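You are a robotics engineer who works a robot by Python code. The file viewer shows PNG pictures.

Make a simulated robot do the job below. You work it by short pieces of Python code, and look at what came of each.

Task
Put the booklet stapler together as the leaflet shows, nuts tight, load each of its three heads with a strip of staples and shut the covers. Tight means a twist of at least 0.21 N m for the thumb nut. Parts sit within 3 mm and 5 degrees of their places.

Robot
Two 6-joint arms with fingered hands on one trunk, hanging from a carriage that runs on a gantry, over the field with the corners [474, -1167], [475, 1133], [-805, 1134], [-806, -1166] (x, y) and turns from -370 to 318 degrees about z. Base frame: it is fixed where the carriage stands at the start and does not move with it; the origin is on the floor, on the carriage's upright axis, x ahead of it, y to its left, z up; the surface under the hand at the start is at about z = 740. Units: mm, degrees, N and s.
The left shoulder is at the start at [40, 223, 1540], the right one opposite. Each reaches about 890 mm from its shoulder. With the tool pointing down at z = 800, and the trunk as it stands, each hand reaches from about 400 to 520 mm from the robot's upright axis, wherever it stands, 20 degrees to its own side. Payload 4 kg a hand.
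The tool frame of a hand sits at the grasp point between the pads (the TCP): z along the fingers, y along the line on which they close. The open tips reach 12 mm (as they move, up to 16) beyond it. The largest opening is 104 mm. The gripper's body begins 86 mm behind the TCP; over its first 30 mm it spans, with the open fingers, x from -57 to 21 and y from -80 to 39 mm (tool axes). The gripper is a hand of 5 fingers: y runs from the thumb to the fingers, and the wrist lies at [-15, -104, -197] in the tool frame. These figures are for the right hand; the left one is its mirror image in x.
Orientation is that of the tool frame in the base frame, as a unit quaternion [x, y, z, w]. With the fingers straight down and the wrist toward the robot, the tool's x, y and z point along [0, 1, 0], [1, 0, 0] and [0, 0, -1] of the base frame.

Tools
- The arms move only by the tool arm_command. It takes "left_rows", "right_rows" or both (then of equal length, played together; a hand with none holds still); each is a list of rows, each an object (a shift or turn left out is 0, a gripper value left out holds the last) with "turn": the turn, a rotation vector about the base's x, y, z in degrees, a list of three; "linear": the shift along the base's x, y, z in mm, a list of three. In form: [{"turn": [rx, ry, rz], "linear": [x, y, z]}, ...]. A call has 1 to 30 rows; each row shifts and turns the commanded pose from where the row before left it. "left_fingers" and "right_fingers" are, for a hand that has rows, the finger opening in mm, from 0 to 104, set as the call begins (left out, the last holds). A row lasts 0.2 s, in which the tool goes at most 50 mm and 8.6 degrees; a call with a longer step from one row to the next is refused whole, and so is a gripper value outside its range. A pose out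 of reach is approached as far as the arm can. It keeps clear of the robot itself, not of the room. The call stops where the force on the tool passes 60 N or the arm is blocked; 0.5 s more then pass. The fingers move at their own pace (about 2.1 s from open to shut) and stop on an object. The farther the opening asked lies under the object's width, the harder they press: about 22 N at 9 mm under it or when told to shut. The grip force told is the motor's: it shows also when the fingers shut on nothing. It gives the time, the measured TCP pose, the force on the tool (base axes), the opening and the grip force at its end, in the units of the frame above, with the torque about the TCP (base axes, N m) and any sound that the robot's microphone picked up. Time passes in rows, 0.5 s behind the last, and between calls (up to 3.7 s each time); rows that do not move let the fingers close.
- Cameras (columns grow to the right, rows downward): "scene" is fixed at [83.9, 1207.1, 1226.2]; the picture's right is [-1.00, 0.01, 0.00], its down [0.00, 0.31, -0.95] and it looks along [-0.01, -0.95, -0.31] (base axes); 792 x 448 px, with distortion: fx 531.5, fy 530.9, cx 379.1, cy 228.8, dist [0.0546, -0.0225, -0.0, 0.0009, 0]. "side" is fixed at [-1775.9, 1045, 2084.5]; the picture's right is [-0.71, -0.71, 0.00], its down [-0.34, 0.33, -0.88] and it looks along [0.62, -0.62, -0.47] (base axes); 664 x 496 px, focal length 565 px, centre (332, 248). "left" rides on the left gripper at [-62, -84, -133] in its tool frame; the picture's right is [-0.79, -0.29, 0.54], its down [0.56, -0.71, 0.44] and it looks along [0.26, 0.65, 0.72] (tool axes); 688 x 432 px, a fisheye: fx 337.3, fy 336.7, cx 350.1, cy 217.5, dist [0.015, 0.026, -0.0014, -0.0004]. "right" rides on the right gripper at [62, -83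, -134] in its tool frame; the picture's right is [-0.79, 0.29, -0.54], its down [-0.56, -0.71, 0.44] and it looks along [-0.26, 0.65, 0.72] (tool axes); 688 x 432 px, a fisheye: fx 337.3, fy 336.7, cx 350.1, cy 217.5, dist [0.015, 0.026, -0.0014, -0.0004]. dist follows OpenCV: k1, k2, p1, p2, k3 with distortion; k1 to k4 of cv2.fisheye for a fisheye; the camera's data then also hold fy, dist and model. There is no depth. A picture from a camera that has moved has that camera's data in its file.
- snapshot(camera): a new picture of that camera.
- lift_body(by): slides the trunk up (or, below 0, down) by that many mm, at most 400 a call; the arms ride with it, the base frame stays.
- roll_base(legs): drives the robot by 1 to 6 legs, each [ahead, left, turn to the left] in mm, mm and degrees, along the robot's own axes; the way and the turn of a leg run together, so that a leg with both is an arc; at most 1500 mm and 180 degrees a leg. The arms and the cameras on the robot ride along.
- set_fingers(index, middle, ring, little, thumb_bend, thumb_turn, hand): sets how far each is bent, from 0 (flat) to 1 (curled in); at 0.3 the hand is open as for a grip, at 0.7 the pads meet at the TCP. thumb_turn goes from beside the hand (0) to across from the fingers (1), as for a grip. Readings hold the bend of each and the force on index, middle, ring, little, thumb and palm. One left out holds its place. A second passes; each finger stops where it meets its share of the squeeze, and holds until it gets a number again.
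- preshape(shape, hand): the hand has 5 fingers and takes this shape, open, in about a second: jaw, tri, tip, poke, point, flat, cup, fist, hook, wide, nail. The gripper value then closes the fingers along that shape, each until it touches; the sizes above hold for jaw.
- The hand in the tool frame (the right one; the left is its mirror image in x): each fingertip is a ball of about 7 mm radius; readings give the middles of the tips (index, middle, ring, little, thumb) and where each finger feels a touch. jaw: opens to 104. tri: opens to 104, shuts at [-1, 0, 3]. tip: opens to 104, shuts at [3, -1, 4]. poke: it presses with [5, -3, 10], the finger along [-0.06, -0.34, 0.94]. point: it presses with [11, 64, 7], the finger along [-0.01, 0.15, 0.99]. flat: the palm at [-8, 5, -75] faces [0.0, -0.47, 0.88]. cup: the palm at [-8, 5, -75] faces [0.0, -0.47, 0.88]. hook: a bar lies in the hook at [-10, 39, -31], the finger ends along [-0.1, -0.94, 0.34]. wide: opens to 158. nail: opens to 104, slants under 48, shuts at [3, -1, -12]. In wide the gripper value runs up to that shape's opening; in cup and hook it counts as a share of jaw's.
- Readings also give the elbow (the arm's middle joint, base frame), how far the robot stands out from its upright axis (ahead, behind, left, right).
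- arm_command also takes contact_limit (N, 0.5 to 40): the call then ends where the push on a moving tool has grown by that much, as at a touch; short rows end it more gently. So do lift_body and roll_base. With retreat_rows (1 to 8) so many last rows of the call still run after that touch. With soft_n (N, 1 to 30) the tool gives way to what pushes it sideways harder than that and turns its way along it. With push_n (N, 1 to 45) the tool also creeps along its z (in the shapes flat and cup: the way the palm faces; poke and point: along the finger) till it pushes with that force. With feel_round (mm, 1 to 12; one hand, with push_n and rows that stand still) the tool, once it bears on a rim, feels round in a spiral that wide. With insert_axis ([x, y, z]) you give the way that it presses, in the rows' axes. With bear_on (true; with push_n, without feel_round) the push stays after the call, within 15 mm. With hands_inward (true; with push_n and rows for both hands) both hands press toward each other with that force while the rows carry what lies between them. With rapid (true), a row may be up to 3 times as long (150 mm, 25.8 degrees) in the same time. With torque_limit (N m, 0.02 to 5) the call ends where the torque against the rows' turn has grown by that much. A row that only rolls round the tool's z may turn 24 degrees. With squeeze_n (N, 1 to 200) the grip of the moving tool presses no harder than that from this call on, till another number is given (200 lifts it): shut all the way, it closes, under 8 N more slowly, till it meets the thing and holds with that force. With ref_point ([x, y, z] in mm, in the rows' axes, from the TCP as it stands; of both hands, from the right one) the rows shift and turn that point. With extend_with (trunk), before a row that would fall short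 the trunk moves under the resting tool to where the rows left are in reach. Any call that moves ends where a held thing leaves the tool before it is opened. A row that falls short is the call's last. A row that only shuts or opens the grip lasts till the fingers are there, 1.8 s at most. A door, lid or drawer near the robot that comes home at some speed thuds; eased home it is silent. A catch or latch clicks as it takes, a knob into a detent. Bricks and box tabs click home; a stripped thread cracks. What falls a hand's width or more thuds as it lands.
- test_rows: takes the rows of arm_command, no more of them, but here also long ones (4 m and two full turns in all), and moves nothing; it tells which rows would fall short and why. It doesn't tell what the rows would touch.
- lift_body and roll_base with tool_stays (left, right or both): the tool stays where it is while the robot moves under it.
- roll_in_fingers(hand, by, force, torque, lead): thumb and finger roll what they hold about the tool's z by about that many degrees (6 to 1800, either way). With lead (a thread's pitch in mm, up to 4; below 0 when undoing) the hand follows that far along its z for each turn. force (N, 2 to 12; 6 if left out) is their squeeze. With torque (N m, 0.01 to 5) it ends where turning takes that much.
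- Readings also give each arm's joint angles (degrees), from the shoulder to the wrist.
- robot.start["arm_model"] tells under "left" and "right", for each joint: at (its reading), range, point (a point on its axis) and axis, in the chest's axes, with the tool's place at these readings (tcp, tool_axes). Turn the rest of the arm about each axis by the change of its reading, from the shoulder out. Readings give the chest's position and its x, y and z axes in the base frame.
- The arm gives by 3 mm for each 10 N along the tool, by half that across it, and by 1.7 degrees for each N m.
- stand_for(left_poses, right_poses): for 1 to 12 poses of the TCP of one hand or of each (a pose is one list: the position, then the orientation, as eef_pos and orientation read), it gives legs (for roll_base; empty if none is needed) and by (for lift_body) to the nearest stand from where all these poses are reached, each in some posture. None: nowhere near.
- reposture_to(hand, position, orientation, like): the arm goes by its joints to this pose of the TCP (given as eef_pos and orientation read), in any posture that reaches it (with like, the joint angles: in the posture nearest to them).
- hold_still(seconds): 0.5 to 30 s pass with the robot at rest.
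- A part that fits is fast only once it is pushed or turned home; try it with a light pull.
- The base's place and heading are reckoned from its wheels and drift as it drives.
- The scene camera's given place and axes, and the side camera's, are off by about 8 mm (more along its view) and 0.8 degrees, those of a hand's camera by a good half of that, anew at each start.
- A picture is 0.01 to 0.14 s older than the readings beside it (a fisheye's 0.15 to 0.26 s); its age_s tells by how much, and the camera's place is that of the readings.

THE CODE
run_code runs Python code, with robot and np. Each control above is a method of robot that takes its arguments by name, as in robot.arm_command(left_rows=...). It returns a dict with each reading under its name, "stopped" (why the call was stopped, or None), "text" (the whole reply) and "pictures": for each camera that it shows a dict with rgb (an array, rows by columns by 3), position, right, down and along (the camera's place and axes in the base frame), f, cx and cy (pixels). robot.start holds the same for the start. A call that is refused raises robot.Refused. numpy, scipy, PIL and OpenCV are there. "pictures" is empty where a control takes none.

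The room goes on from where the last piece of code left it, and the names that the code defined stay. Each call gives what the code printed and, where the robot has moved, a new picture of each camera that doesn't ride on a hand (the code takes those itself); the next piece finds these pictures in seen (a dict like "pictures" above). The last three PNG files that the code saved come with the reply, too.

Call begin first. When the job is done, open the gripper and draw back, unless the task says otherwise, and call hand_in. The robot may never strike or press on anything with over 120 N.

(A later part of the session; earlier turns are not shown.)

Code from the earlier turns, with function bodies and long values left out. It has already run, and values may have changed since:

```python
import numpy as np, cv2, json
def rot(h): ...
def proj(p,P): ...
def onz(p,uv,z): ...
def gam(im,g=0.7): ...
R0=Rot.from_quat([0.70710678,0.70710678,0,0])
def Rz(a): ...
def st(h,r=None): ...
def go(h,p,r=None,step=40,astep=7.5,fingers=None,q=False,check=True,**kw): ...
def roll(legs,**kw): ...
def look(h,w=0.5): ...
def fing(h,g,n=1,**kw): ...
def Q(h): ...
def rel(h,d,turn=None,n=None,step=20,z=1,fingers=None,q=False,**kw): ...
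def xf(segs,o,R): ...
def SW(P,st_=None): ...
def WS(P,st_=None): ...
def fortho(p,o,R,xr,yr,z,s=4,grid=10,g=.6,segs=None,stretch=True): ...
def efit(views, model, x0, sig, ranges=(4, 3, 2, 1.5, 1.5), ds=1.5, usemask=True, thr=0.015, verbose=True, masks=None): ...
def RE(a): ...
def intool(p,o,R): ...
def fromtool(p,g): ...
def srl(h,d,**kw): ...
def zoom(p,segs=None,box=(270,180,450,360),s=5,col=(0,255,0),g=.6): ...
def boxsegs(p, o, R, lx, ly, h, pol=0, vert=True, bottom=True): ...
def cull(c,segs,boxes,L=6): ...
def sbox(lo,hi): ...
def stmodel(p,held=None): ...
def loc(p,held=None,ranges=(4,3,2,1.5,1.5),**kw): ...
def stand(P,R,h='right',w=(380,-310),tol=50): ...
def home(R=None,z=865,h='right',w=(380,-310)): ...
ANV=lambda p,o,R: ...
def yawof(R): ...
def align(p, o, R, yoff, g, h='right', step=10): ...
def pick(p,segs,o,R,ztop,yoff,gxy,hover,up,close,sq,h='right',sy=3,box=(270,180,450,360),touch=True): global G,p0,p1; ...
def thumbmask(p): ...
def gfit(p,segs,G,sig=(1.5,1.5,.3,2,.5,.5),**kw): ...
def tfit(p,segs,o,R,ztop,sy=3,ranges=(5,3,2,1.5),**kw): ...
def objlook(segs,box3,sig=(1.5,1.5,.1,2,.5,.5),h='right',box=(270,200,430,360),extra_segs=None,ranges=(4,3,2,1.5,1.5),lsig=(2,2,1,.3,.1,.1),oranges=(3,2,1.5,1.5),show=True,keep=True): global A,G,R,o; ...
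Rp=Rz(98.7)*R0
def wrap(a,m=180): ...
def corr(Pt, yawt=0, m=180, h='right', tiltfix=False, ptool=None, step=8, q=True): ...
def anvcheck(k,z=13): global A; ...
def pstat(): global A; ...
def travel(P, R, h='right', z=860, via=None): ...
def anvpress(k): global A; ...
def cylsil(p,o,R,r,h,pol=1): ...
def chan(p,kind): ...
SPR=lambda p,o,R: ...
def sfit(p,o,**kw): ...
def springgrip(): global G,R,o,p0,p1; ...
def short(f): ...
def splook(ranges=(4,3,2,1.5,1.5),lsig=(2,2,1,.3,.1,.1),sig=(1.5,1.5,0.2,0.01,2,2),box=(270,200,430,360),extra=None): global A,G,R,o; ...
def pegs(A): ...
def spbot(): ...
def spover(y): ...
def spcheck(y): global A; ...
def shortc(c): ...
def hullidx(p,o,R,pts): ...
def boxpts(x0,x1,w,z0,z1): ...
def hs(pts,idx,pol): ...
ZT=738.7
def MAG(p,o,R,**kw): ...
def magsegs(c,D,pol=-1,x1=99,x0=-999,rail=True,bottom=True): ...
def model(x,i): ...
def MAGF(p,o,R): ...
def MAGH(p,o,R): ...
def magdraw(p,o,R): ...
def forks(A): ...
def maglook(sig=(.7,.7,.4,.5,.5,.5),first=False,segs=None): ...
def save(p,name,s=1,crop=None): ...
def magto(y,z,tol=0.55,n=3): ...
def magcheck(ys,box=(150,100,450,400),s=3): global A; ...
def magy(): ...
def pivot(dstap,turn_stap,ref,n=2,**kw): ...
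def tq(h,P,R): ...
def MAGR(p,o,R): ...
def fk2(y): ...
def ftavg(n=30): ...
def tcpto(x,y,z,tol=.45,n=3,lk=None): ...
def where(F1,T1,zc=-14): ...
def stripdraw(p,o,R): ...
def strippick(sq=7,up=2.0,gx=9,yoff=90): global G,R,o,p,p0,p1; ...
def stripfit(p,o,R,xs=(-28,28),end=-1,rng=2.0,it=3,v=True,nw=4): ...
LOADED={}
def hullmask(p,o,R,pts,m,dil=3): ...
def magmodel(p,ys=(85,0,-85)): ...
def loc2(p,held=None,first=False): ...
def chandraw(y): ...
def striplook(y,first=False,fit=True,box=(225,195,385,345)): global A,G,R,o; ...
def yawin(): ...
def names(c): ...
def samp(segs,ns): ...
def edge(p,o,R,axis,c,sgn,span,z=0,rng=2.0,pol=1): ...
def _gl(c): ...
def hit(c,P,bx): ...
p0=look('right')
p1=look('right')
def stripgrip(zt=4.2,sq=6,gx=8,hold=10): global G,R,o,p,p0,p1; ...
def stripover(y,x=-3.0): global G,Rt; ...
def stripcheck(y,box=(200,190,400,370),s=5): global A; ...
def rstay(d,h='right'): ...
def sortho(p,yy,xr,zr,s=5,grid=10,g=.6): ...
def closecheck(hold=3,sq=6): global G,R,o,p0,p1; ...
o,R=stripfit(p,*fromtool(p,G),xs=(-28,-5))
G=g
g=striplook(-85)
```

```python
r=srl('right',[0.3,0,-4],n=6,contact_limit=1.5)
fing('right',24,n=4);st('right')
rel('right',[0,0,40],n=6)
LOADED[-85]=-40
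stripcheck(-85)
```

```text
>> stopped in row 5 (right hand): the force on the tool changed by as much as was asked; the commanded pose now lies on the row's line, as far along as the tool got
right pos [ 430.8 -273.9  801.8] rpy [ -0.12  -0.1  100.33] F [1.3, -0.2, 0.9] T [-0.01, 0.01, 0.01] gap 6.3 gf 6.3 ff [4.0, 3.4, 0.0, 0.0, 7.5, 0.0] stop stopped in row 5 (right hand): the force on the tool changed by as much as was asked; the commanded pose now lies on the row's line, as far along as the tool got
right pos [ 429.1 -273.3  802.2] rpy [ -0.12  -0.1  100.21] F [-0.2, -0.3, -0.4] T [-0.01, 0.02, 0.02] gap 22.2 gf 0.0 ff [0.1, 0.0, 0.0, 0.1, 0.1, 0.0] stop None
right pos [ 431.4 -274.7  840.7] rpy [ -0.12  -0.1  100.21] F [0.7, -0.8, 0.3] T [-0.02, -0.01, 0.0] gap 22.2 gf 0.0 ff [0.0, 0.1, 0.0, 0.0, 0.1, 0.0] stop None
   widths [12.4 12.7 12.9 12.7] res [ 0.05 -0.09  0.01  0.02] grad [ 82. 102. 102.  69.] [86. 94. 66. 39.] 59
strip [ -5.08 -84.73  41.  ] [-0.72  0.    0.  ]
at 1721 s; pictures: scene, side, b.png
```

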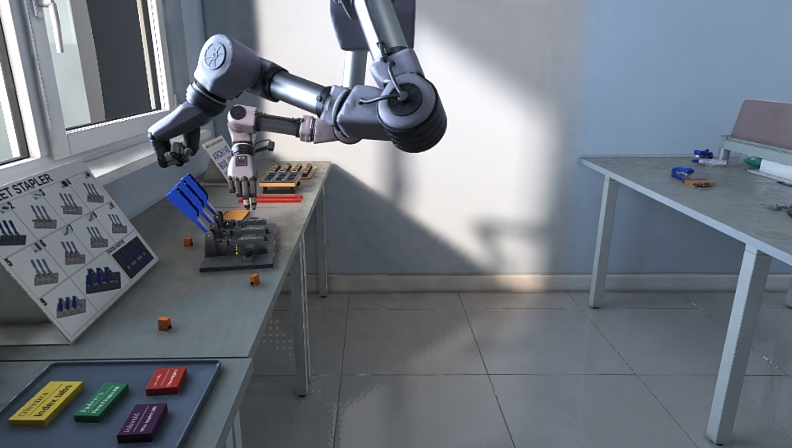

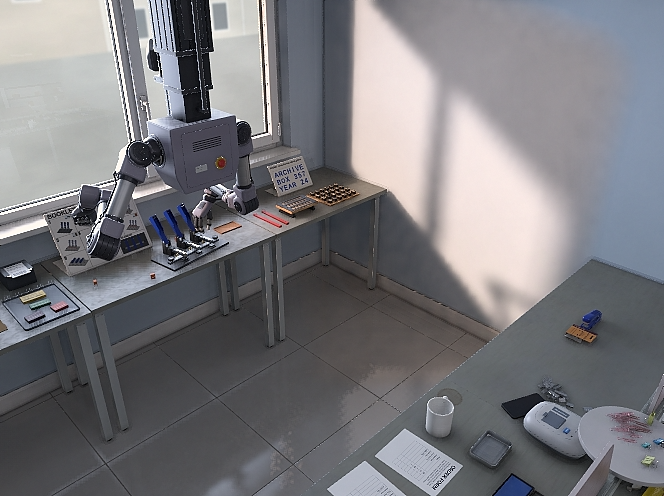

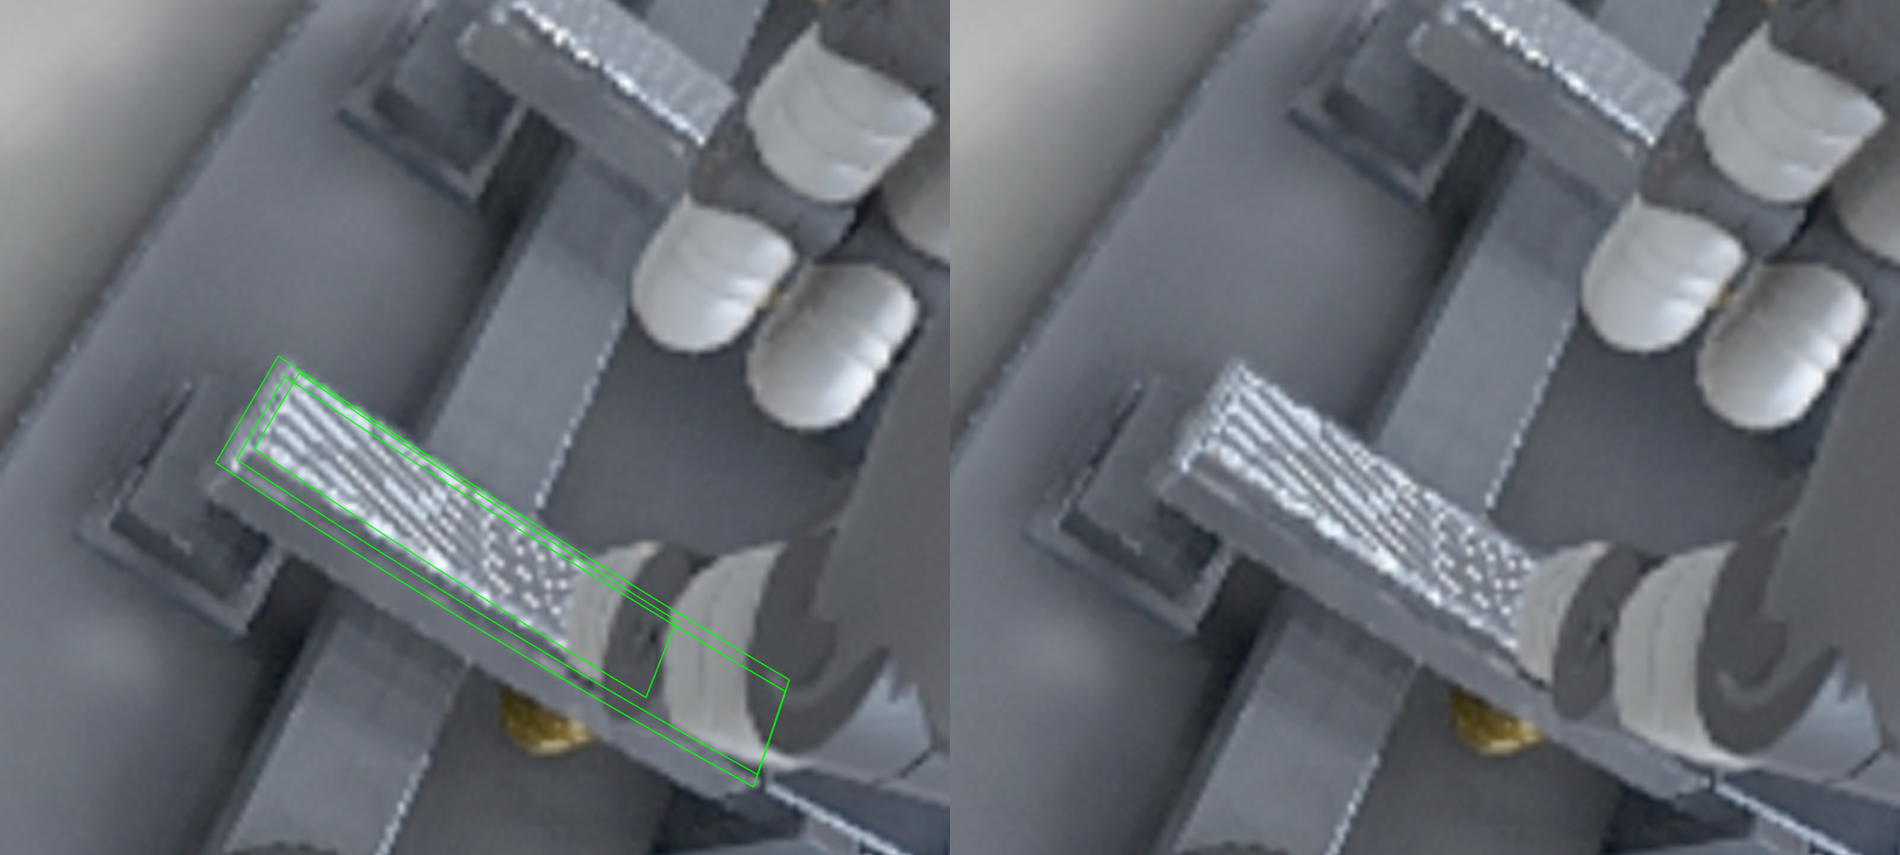

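```python
go('right',SW([5,-185,90]),Rp)
roll([[30,-60,0]])
go('right',SW([65,-190,55]),Rp)
A=loc2(look('right'));V1=A;print(A['corr'],WS(A['position']))
save(zoom(A,None,box=(130,20,430,220),s=6),'a.png')
save(np.vstack([sortho(A,-85-6.27,(-45,100),(15,60),s=12,grid=5),np.rot90(fortho(A,SW([0,-85,0]),Rz(8.7),(-45,100),(-20,20),41,s=12,grid=5),-1)]),'b.png')
```

```text
right pos [ 450.1 -373.8  842. ] rpy [-0.02 -0.23 99.06] F [0.6, 0.4, 0.0] T [-0.02, -0.01, 0.0] gap 22.2 gf 0.1 ff [0.0, 0.0, 0.0, 0.0, 0.0, 0.0] stop None
base [115.3, -122.7, 0.4] None
right pos [ 511.6 -369.9  805.6] rpy [-0.12 -0.11 98.6 ] F [0.4, 0.5, -0.1] T [0.01, 0.02, 0.01] gap 22.2 gf 0.0 ff [0.1, 0.1, 0.0, 0.1, 0.1, 0.1] stop None
[-0.03 -1.36  1.12  0.11  0.03  0.04] [   2.47 -271.64  185.58]
at 1726 s; pictures: scene, side, a.png, b.png
```

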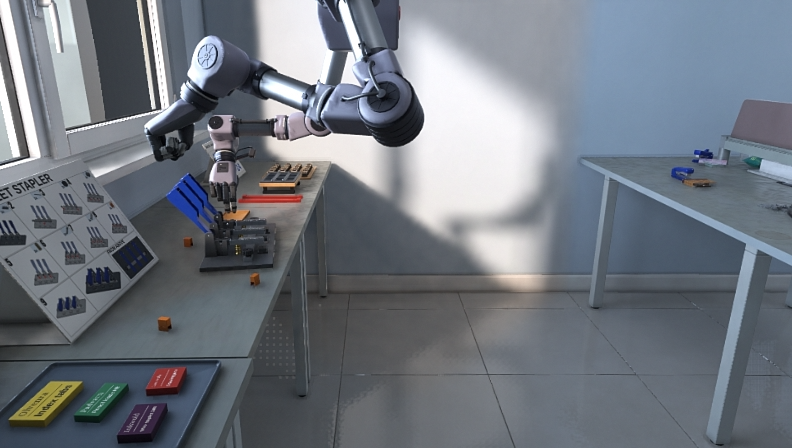

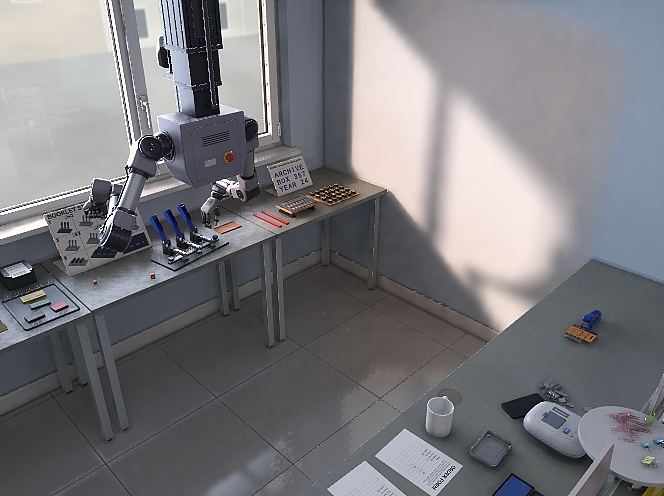

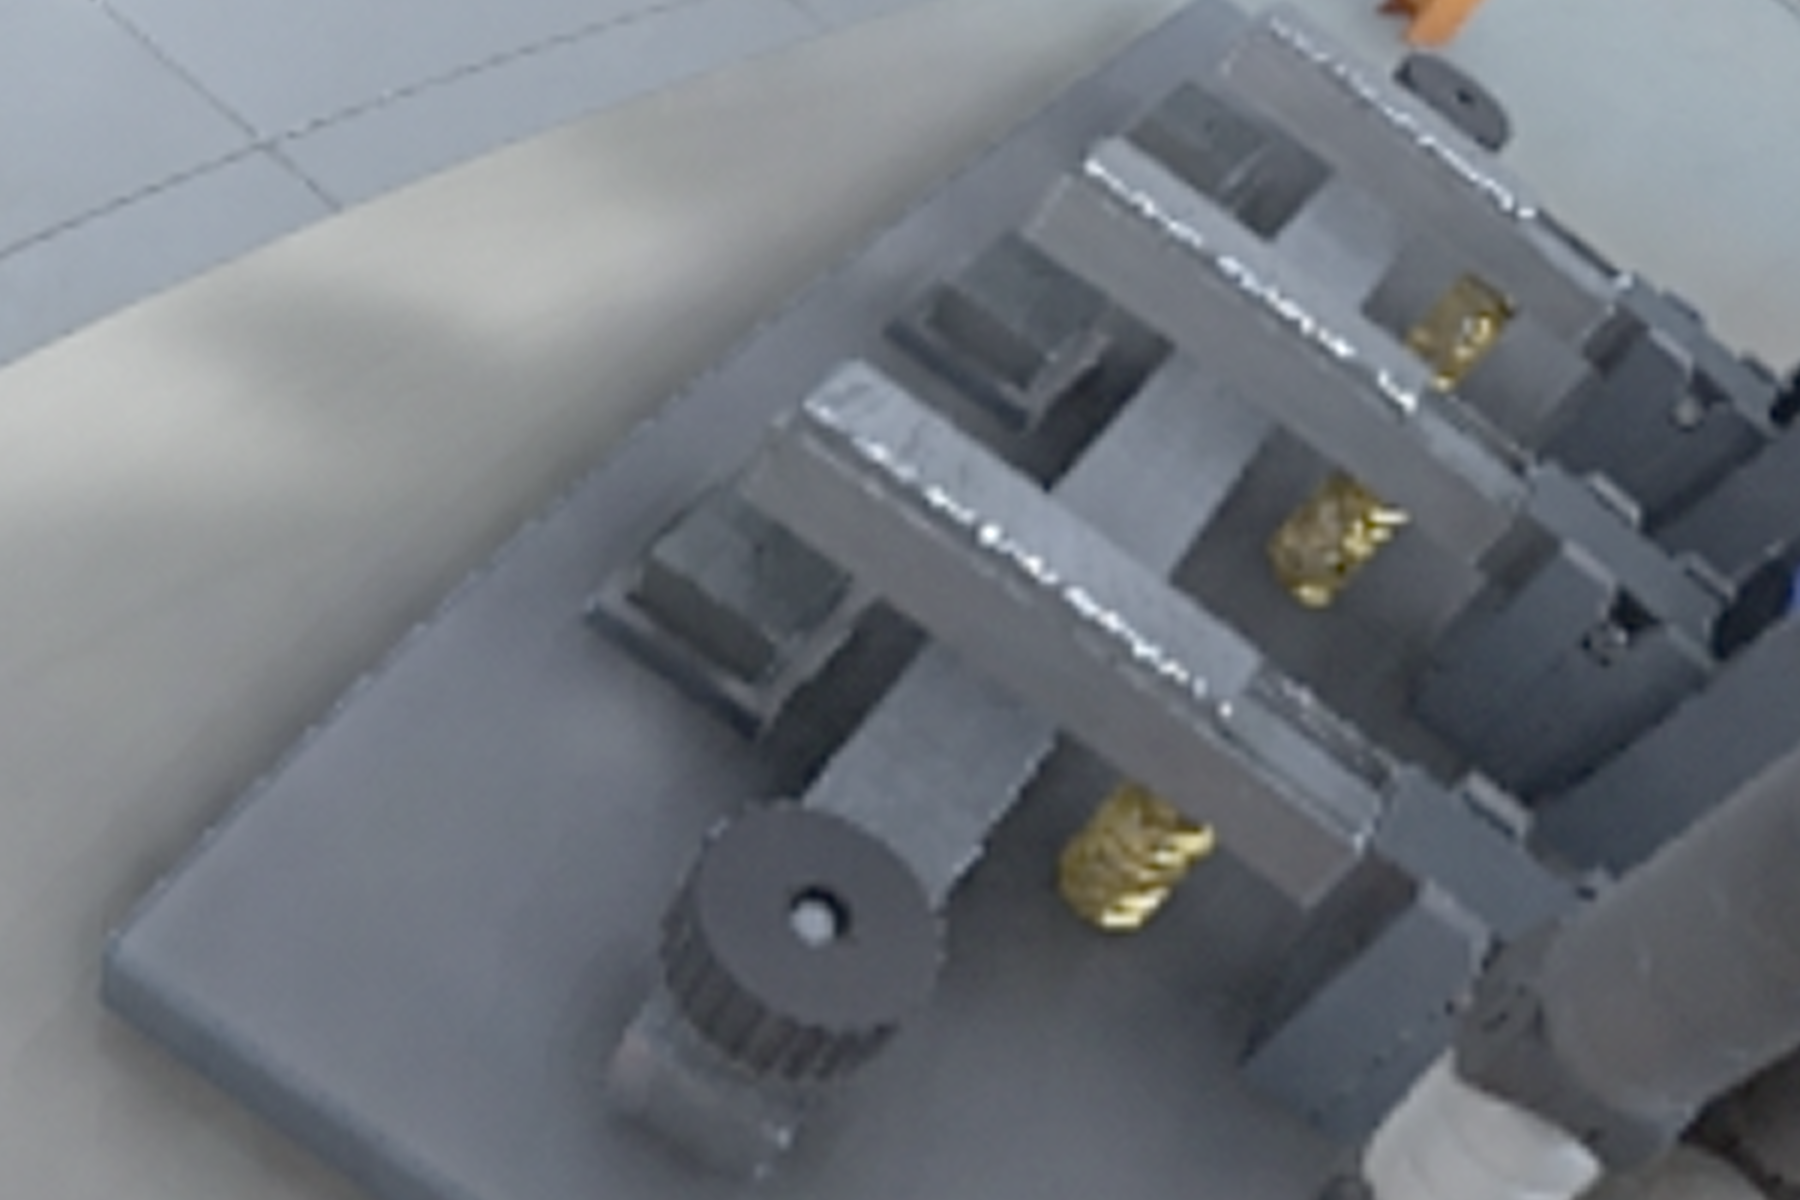

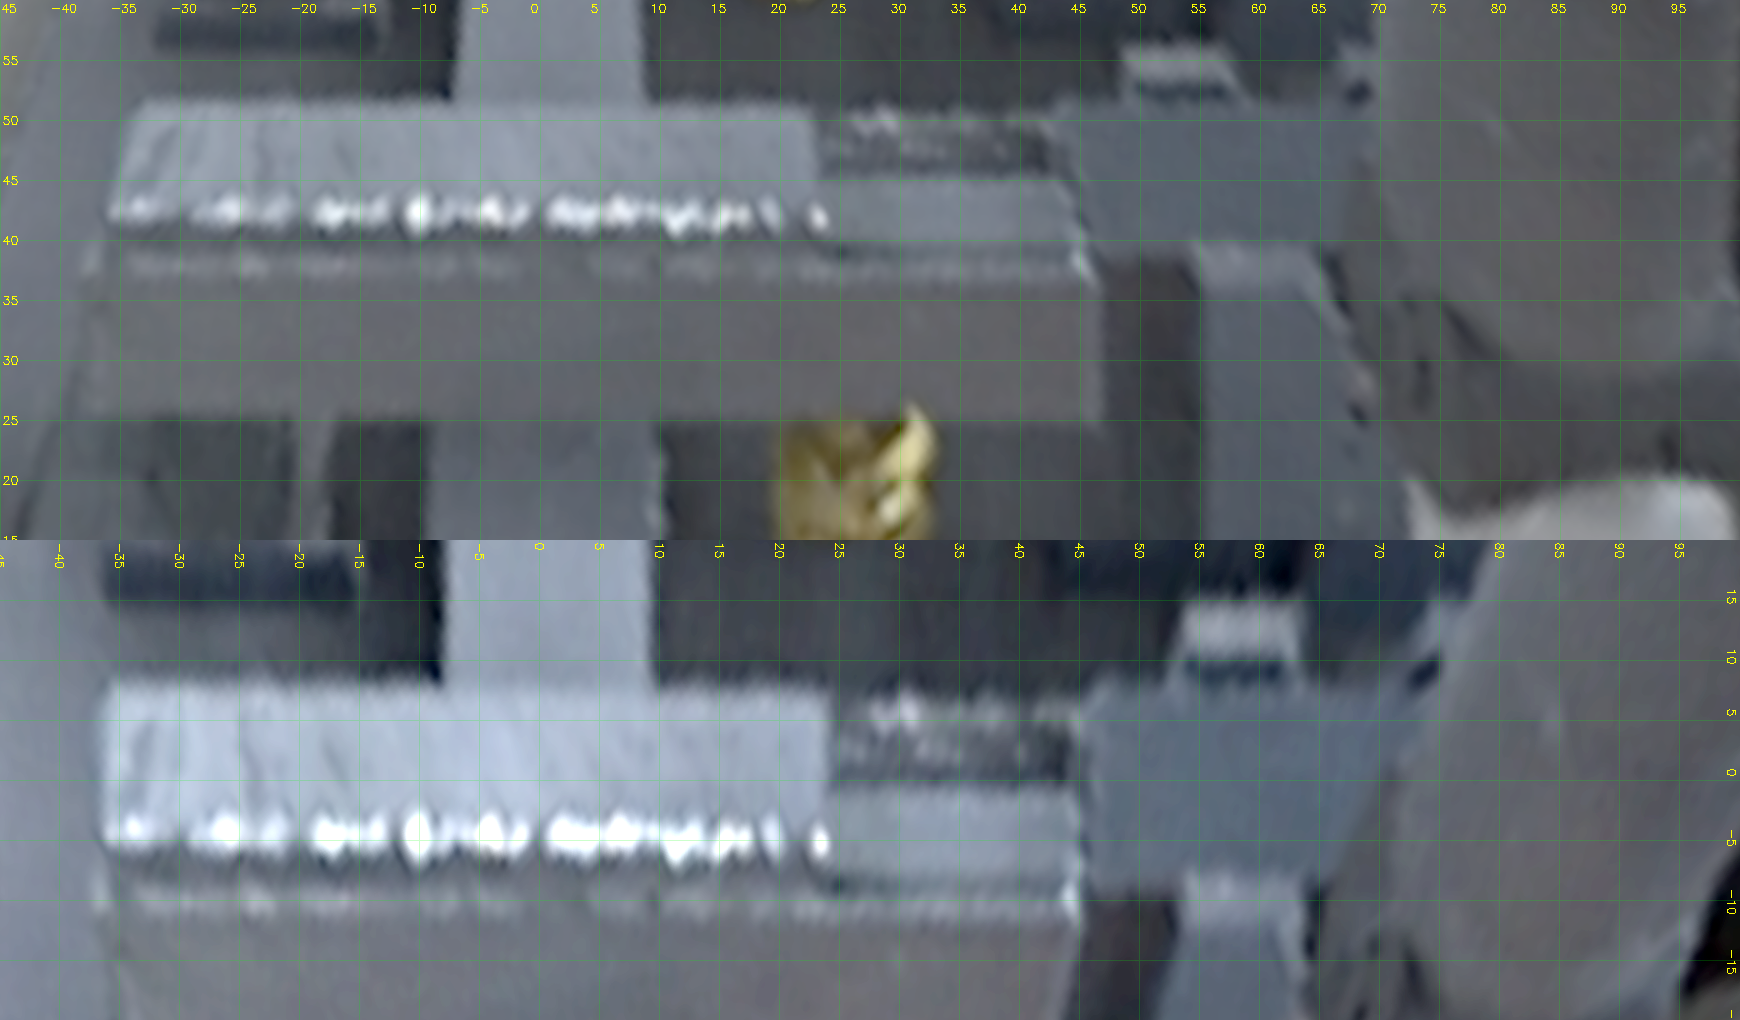

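```python
go('right',SW([20,-195,110]),Rp)
fing('right',34,squeeze_n=6)
travel([375,95,815],Rz(45)*R0)
UV=[look('right')]
go('right',[365,70,805],Rz(10)*R0);UV.append(look('right'))
go('right',[350,50,800],Rz(-12)*R0);UV.append(look('right'))
ims=[]
for p in UV:
    u=proj(p,np.array([[354,68,750.]]))[0].astype(int);ims.append(zoom(p,None,box=(u[0]-40,u[1]-40,u[0]+40,u[1]+40),s=8))
save(np.hstack(ims),'a.png')
```

```text
right pos [ 464.9 -381.6  859.9] rpy [ 0.35  0.09 98.95] F [-0.2, 0.4, -0.5] T [-0.01, 0.03, 0.06] gap 22.2 gf 0.1 ff [0.0, 0.0, 0.0, 0.0, 0.0, 0.0] stop None
base [-67.7, 314.2, -0.3] None
right pos [375.7  94.7 814.7] rpy [ 0.04 -0.11 44.97] F [0.5, 0.4, 0.0] T [-0.01, -0.02, 0.0] gap 30.4 gf 0.1 ff [0.0, 0.0, 0.0, 0.1, 0.0, 0.0] stop None
right pos [363.7  71.6 805.9] rpy [-0.22  0.26 10.23] F [0.3, 0.0, 0.0] T [0.0, 0.05, 0.02] gap 30.4 gf 0.0 ff [0.2, 0.0, 0.1, 0.0, 0.0, 0.0] stop None
right pos [350.4  48.5 799.7] rpy [  0.16   0.02 -11.93] F [0.5, -0.4, 0.1] T [-0.01, 0.0, -0.01] gap 30.4 gf 0.1 ff [0.0, 0.0, 0.0, 0.1, 0.0, 0.0] stop None
at 1740 s; pictures: scene, side, a.png
```

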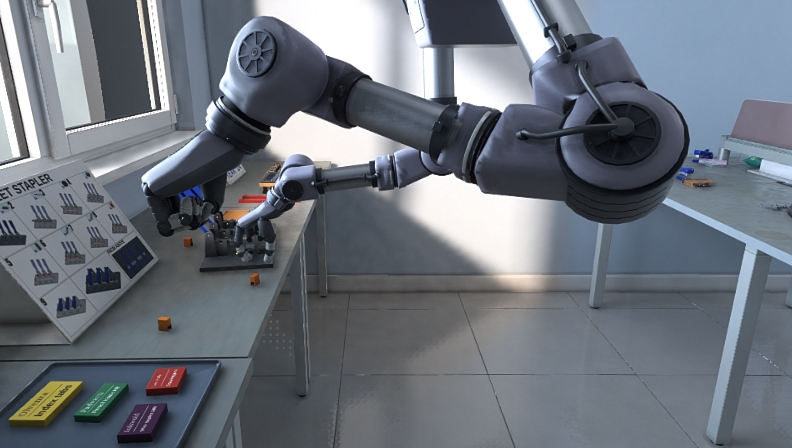

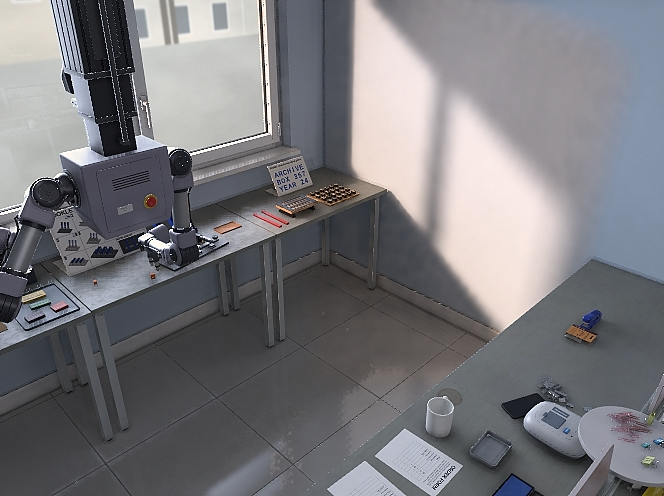

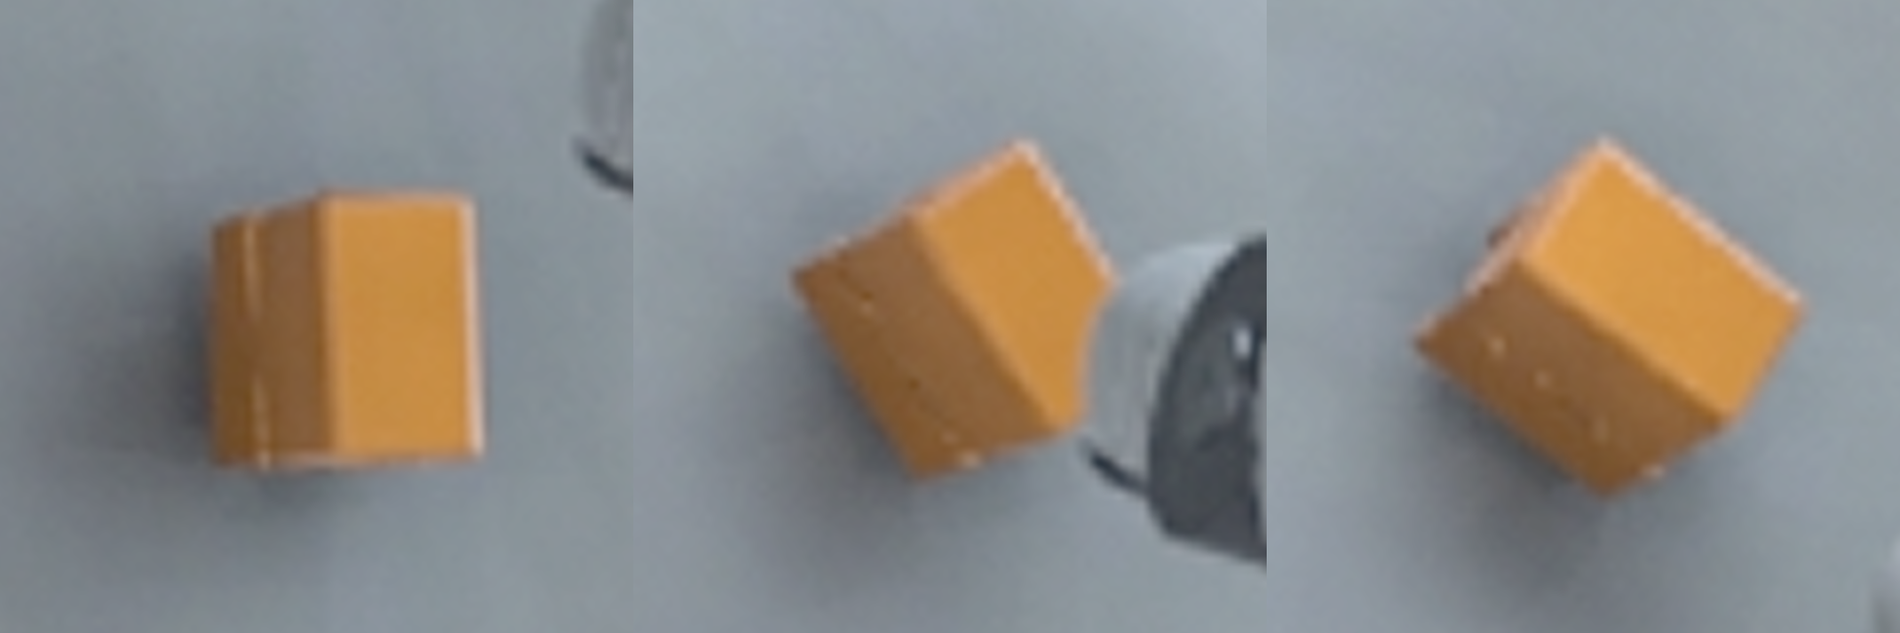

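```python
def pmodel(x,i,views,idx):
    lx,ly,h=x[3:6];o_=np.array([x[0],x[1],ZT+h]);R_=Rz(x[2]);k=i%3
    if i>=3:
        c=R_.inv().apply(views[i]['position']-o_);s=np.sign(c[1])
        sg=[((-lx/2+1,s*ly/2,0),(lx/2-1,s*ly/2,0),0)]
    else: sg=hs(np.array(boxpts(-lx/2,lx/2,ly,-h,0)),idx[k],0)
    sh=np.r_[x[6+2*k:8+2*k],0]
    return xf(sg,o_+sh,R_)
X0=onz(UV[2],np.array(proj(UV[2],np.array([[354,68,750.]]))[0]).astype(int)+np.array([(1660-1267)/8-40,280/8-40]),ZT+22);print(X0)
x0=[X0[0],X0[1],75,20,12,22]+[0]*6
idx=[hullidx(p,np.array([X0[0],X0[1],ZT+22]),Rz(75),boxpts(-10,10,12,-22,0)) for p in UV]
vs=[chan(p,'o') for p in UV]+list(UV)
x=efit(vs,lambda x,i:pmodel(x,i,vs,idx),x0,[3,3,8,2,2,3]+[1.0]*6,ranges=(5,4,3,2,1.5,1.5),ds=.7,masks=[thumbmask(p) for p in vs])
ims=[]
for i,p in enumerate(UV):
    u=proj(p,np.array([[354,68,750.]]))[0].astype(int);ims.append(zoom(p,pmodel(x,i,vs,idx)+pmodel(x,i+3,vs,idx),box=(u[0]-40,u[1]-40,u[0]+40,u[1]+40),s=8))
save(np.hstack(ims),'a.png');PX=x
```

```text
[355.06  66.86 760.7 ]
efit n [146, 117, 146, 24, 24, 24] of [146, 146, 146, 24, 24, 24] med px 0.19 x [354.3   66.9   70.02  19.4   11.69  24.21   0.01  -0.61   0.22   0.53  -0.31   0.08] sd [0.57 0.57 0.32 0.07 0.09 0.17 0.57 0.57 0.57 0.57 0.57 0.57]
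at 1740 s; pictures: a.png
```

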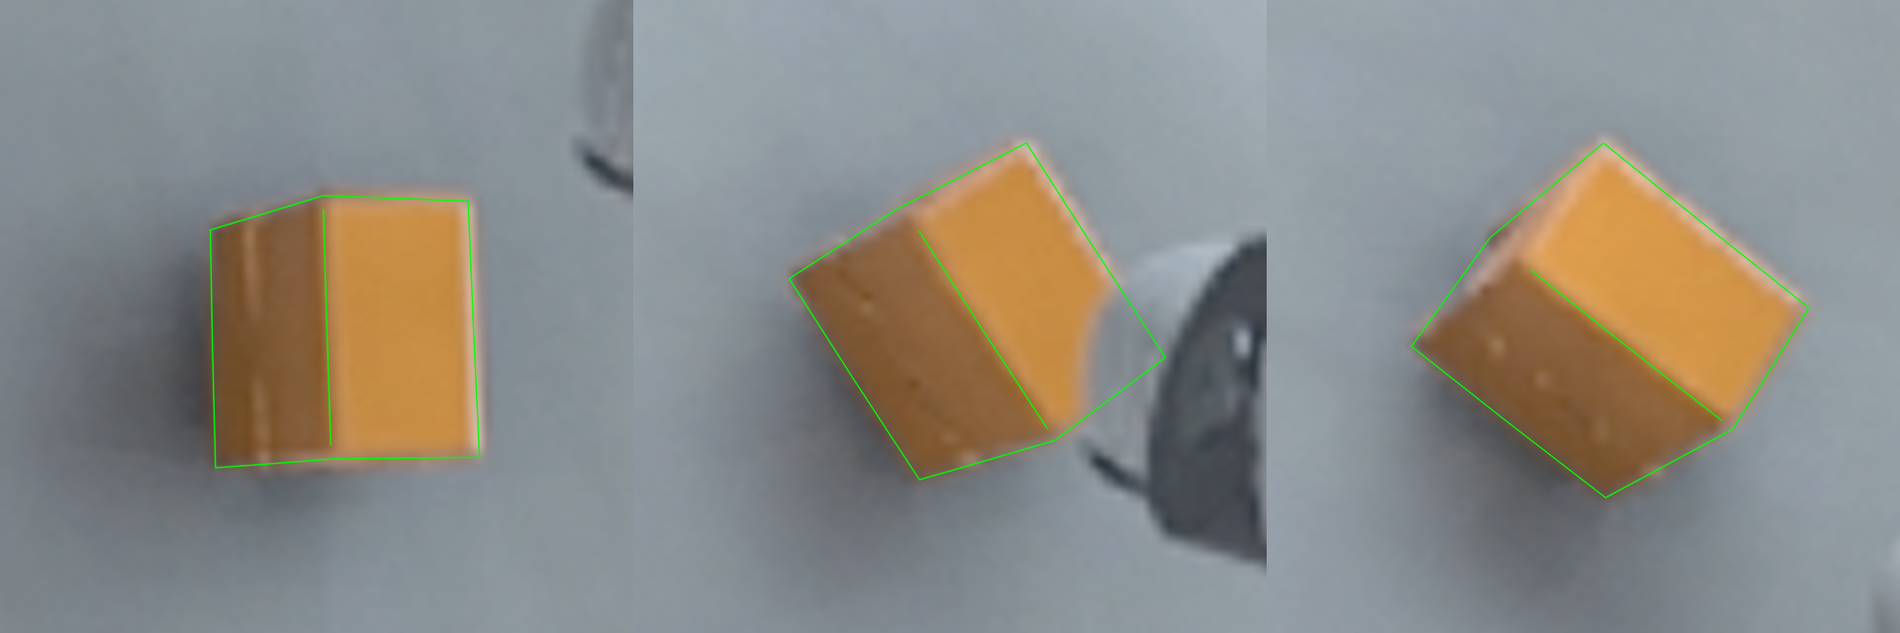

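```python
PD=(19.45,11.7,24.2);PZ=ZT+PD[2];PPT=np.array(boxpts(-PD[0]/2,PD[0]/2,PD[1],-PD[2],0))
def pushsg(p,o,R,h=None):
    pts=PPT if h is None else np.array(boxpts(-PD[0]/2,PD[0]/2,PD[1],-h,0))
    c=R.inv().apply(p['position']-o);s=np.sign(c[1])
    return hs(pts,hullidx(p,o,R,pts),0),[((-PD[0]/2+1,s*PD[1]/2,0),(PD[0]/2-1,s*PD[1]/2,0),0)]
def pushfit(p,o,R,sig=(3,3,.3,6,.01,.01),ranges=(5,3,2,1.5,1.5),mask=None,v=False,h=None,nobottom=False):
    vs=[chan(p,'o'),p];m=thumbmask(p) if mask is None else mask
    for k in range(2):
        sg=list(pushsg(p,o,R,h))
        if nobottom: sg[0]=[s for s in sg[0] if not (s[0][2]<-1 and s[1][2]<-1)]
        x=efit(vs,lambda x,i:xf(sg[i],o+x[:3],RE(x[3:6])*R),np.zeros(6),sig,ranges=ranges if k==0 else ranges[-2:],ds=.6,masks=[m,m],verbose=v and k==1,thr=.03)
        o,R=o+x[:3],RE(x[3:6])*R
        sig=np.array(sig)*np.where(np.array(sig)<.5,.3,1)
    return o,R
def pushdraw(p,o,R,h=None):
    a,b=pushsg(p,o,R,h);return xf(a+b,o,R)
def pz(p,o,R,s=6,w=45,raw=False):
    u=proj(p,(o+R.apply([0,0,-8]))[None])[0].astype(int);return zoom(p,None if raw else pushdraw(p,o,R),box=(u[0]-w,u[1]-w,u[0]+w+10,u[1]+w),s=s)
def pushcentre(gx=-1.75,gy=-1.0,gz=-1.0,yoff=90.5,tol=(.8,.5,.9)):
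    global p,o,R
    align(p,o,R,yoff,[gx,gy,20])
    p=look('right');o,R=pushfit(p,o,R);g=intool(p,o,R)[0];print('hover',o,yawof(R),g);a=pz(p,o,R)
    assert abs(g[1]-gy)<4
    Rt=Rz(yawof(R)+yoff)*R0;d=o-Rt.apply([gx,gy,gz])-p['tcp']
    r=rel('right',d,n=8,contact_limit=2,z=0,q=True);assert not r['stopped']
    for i in range(5):
        p=look('right');o,R=pushfit(p,o,R);g,Rg=intool(p,o,R);dy=wrap(yawof(R)+yoff-yawof(rot('right')*R0.inv()),360);print('low',g,'dyaw %.1f'%dy,p['tips'][0],p['tips'][1],p['tips'][4])
        if (np.abs(g-[gx,gy,gz])<tol).all() and abs(dy)<2: break
        if i<4: align(p,o,R,yoff,[gx,gy,gz])
    save(np.hstack([a,pz(p,o,R),pz(p,o,R,raw=True)]),'a.png')
p=UV[2];o,R=pushfit(p,np.array([354,67,PZ]),Rz(70-180),v=True);print(o,yawof(R))
fing('right',28,squeeze_n=6)
pushcentre()
```

```text
efit n [174, 28] of [176, 28] med px 0.10 x [ 0.01 -0.01 -0.02 -0.    0.   -0.  ] sd [0.06 0.06 0.09 0.48 0.   0.  ]
[354.1   66.9  762.63] -110.30270813658939
hover [354.44  67.91 762.41] -110.83620213068168 [-0.86 -0.01 20.79]
low [-2.4  -0.52 -1.06] dyaw 0.9 [6.4, 21.0, 4.4] [-9.9, 21.5, 4.0] [-0.4, -21.9, 2.9]
at 1745 s; pictures: scene, side, a.png
```

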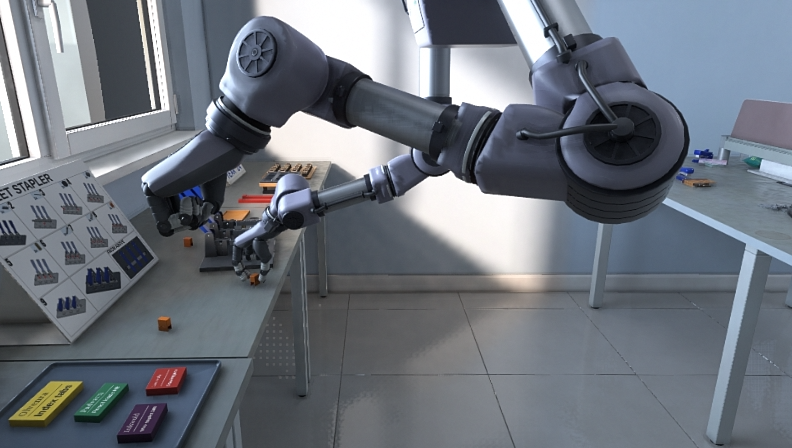

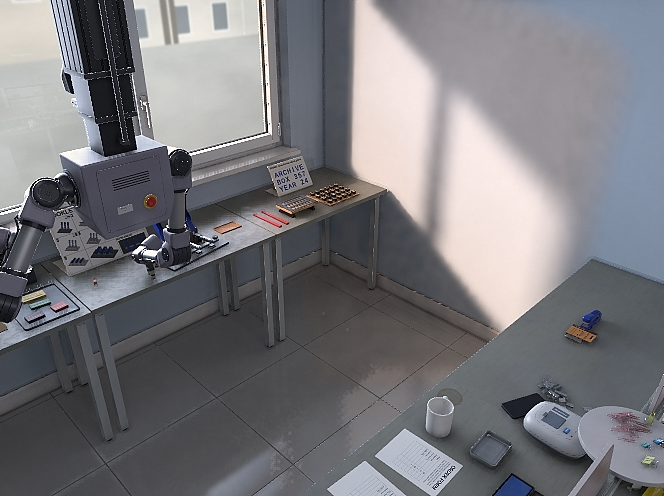

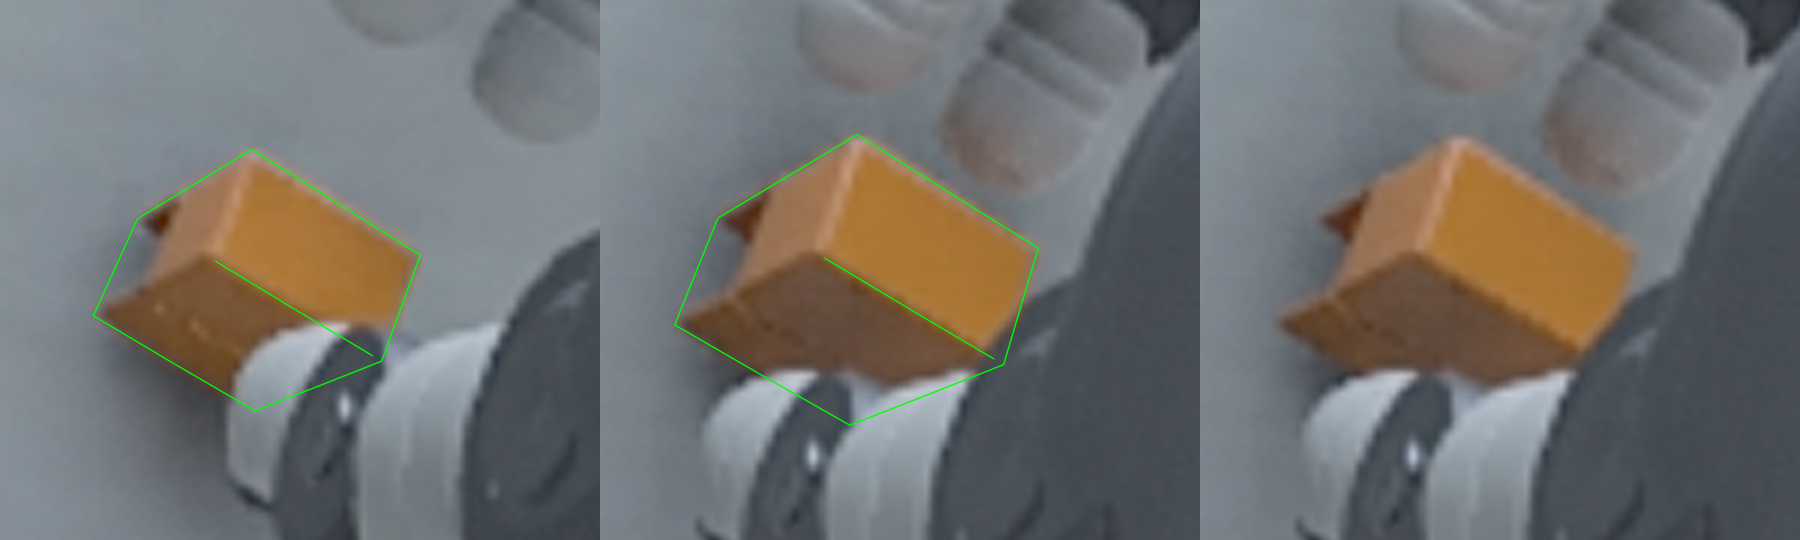

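```python
def pushsg(p,o,R,h=None):
    pts=PPT if h is None else np.array(boxpts(-PD[0]/2,PD[0]/2,PD[1],-h,0))
    c=R.inv().apply(p['position']-o);s=np.sign(c[1]);hx,hy=PD[0]/2,PD[1]/2
    a=[q for q in hs(pts,hullidx(p,o,R,pts),0) if not (q[0][2]<-1 and q[1][2]<-1 and q[0][1]!=q[1][1])]
    b=[((-hx+1,s*hy,0),(hx-1,s*hy,0),0)]
    if abs(c[0])>.22*np.linalg.norm(c): e=np.sign(c[0]);b.append(((e*hx,s*hy,-1.5),(e*hx,s*hy,-14),0))
    return a,b
def pushclose(sq=5,up=5):
    global p0,p1,o,R,G
    a=pz(p,o,R)
    fing('right',0,n=5,squeeze_n=sq);st('right')
    p0=look('right');o,R=pushfit(p0,o,R,sig=(2,2,.3,4,4,4),ranges=(4,3,2,1.5,1.5),v=True);G=intool(p0,o,R);print('gripped',G[0],R.as_euler('ZYX',degrees=True),p0['tips'][0],p0['tips'][1],p0['tips'][4])
    b=pz(p0,o,R)
    rel('right',[0,0,up],n=4);robot.hold_still(seconds=2)
    p1=look('right');o,R=pushfit(p1,*fromtool(p1,G),sig=(2,2,.3,4,4,4),ranges=(3,2,1.5,1.5),v=True);G=intool(p1,o,R);print('lifted',G[0],R.as_euler('ZYX',degrees=True));st('right')
    save(np.hstack([a,b,pz(p1,o,R)]),'a.png')
o,R=pushfit(p,o,R,v=True);print(intool(p,o,R)[0],yawof(R))
pushclose()
```

```text
efit n [97, 45] of [158, 47] med px 0.11 x [ 0.   -0.01 -0.01 -0.01  0.    0.  ] sd [0.06 0.09 0.09 0.42 0.   0.  ]
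[-2.4  -0.45 -0.91] -110.02675897576887
right pos [355.1  69.2 761.2] rpy [ -0.03   0.16 -20.11] F [0.6, 0.1, 0.5] T [0.02, 0.01, 0.01] gap 5.0 gf 5.2 ff [3.5, 2.3, 0.1, 0.0, 5.8, 0.1] stop None
efit n [71, 8] of [158, 47] med px 0.20 x [-0.02 -0.02  0.    0.13 -0.09  0.26] sd [0.11 0.21 0.09 0.75 0.52 1.03]
gripped [-3.88 -0.45 -0.94] [-104.54    4.3     0.51] [6.3, 10.3, 5.0] [-10.5, 11.1, 4.3] [-1.4, -13.0, 3.6]
right pos [355.7  68.6 765.8] rpy [ -0.03   0.16 -20.11] F [0.5, -0.3, 0.3] T [0.0, -0.02, -0.04] gap 5.0 gf 5.1 ff [3.6, 2.3, 0.0, 0.0, 5.9, 0.0] stop None
efit n [72, 7] of [158, 47] med px 0.18 x [ 0.   -0.01  0.    0.01  0.02  0.08] sd [0.11 0.2  0.09 0.67 0.5  0.95]
lifted [-3.91 -0.38 -0.95] [-104.27    4.25   -0.05]
right pos [355.8  68.6 765.9] rpy [ -0.03   0.16 -20.11] F [0.6, -0.2, -0.5] T [0.0, 0.02, 0.0] gap 5.0 gf 5.2 ff [3.6, 2.3, 0.0, 0.0, 5.9, 0.0] stop None
at 1751 s; pictures: scene, side, a.png
```

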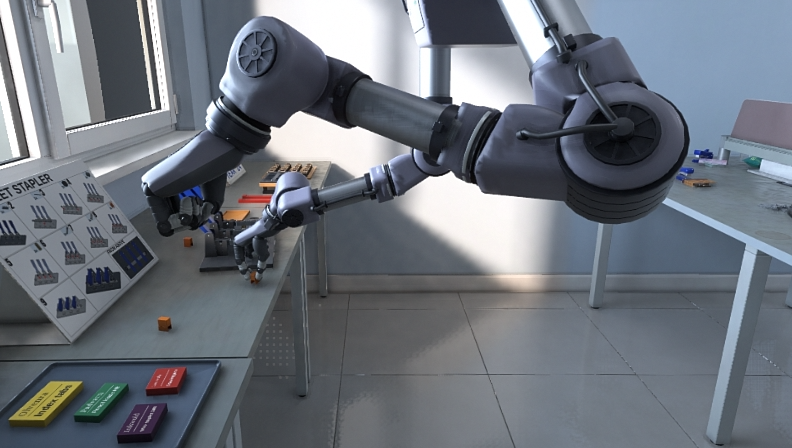

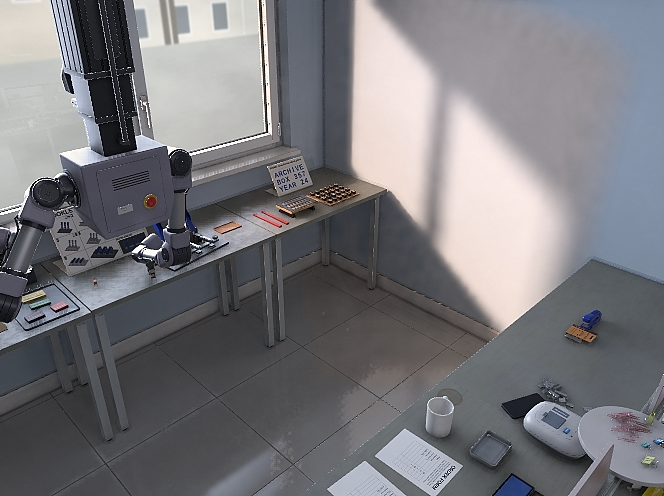

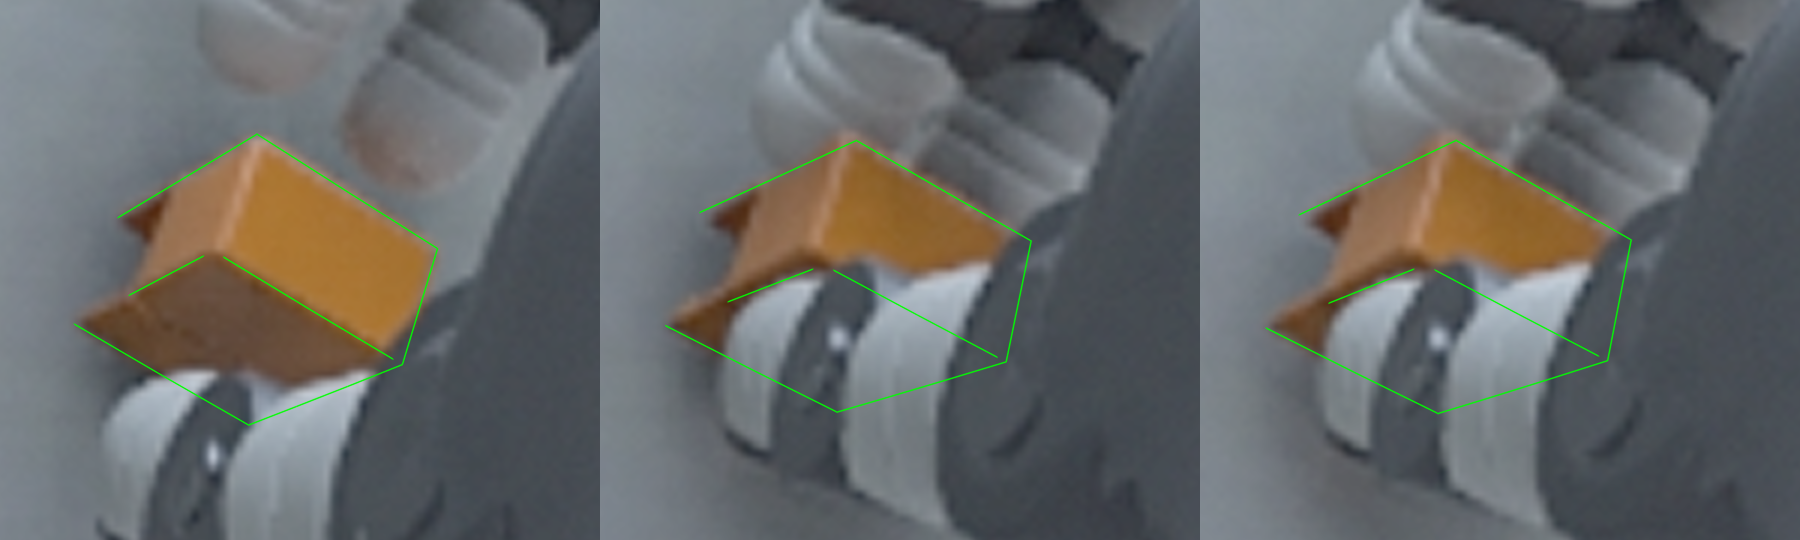

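```python
bx=(295,245,385,325)
def gridz(p,box,s,segs=None,g=.6):
    im=zoom(p,segs,box=box,s=s,g=g).copy()
    for u in range((box[0]//5+1)*5,box[2],5):
        x=int((u+.5-box[0])*s);cv2.line(im,(x,0),(x,6),(255,255,0),1)
        if u%10==0: cv2.putText(im,str(u),(x-12,18),0,.4,(255,255,0),1)
    for v in range((box[1]//5+1)*5,box[3],5):
        y=int((v+.5-box[1])*s);cv2.line(im,(0,y),(6,y),(255,255,0),1)
        if v%10==0: cv2.putText(im,str(v),(8,y+4),0,.4,(255,255,0),1)
    return im
save(np.hstack([gridz(p,bx,10),gridz(p1,bx,10)]),'a.png')
a=gam(p['rgb'],.6).astype(float);b=gam(p1['rgb'],.6).astype(float)
oa=np.clip((a[...,0]-a[...,2])*3,0,255);ob=np.clip((b[...,0]-b[...,2])*3,0,255)
im=np.stack([oa,ob,ob],-1).astype(np.uint8)[bx[1]:bx[3],bx[0]:bx[2]]
save(cv2.resize(im,None,fx=10,fy=10,interpolation=cv2.INTER_CUBIC),'b.png')
PRE=p;OPRE=pushfit(p,np.array([354.4,67,PZ]),Rz(-110))
```

```text
at 1751 s; pictures: a.png, b.png
```

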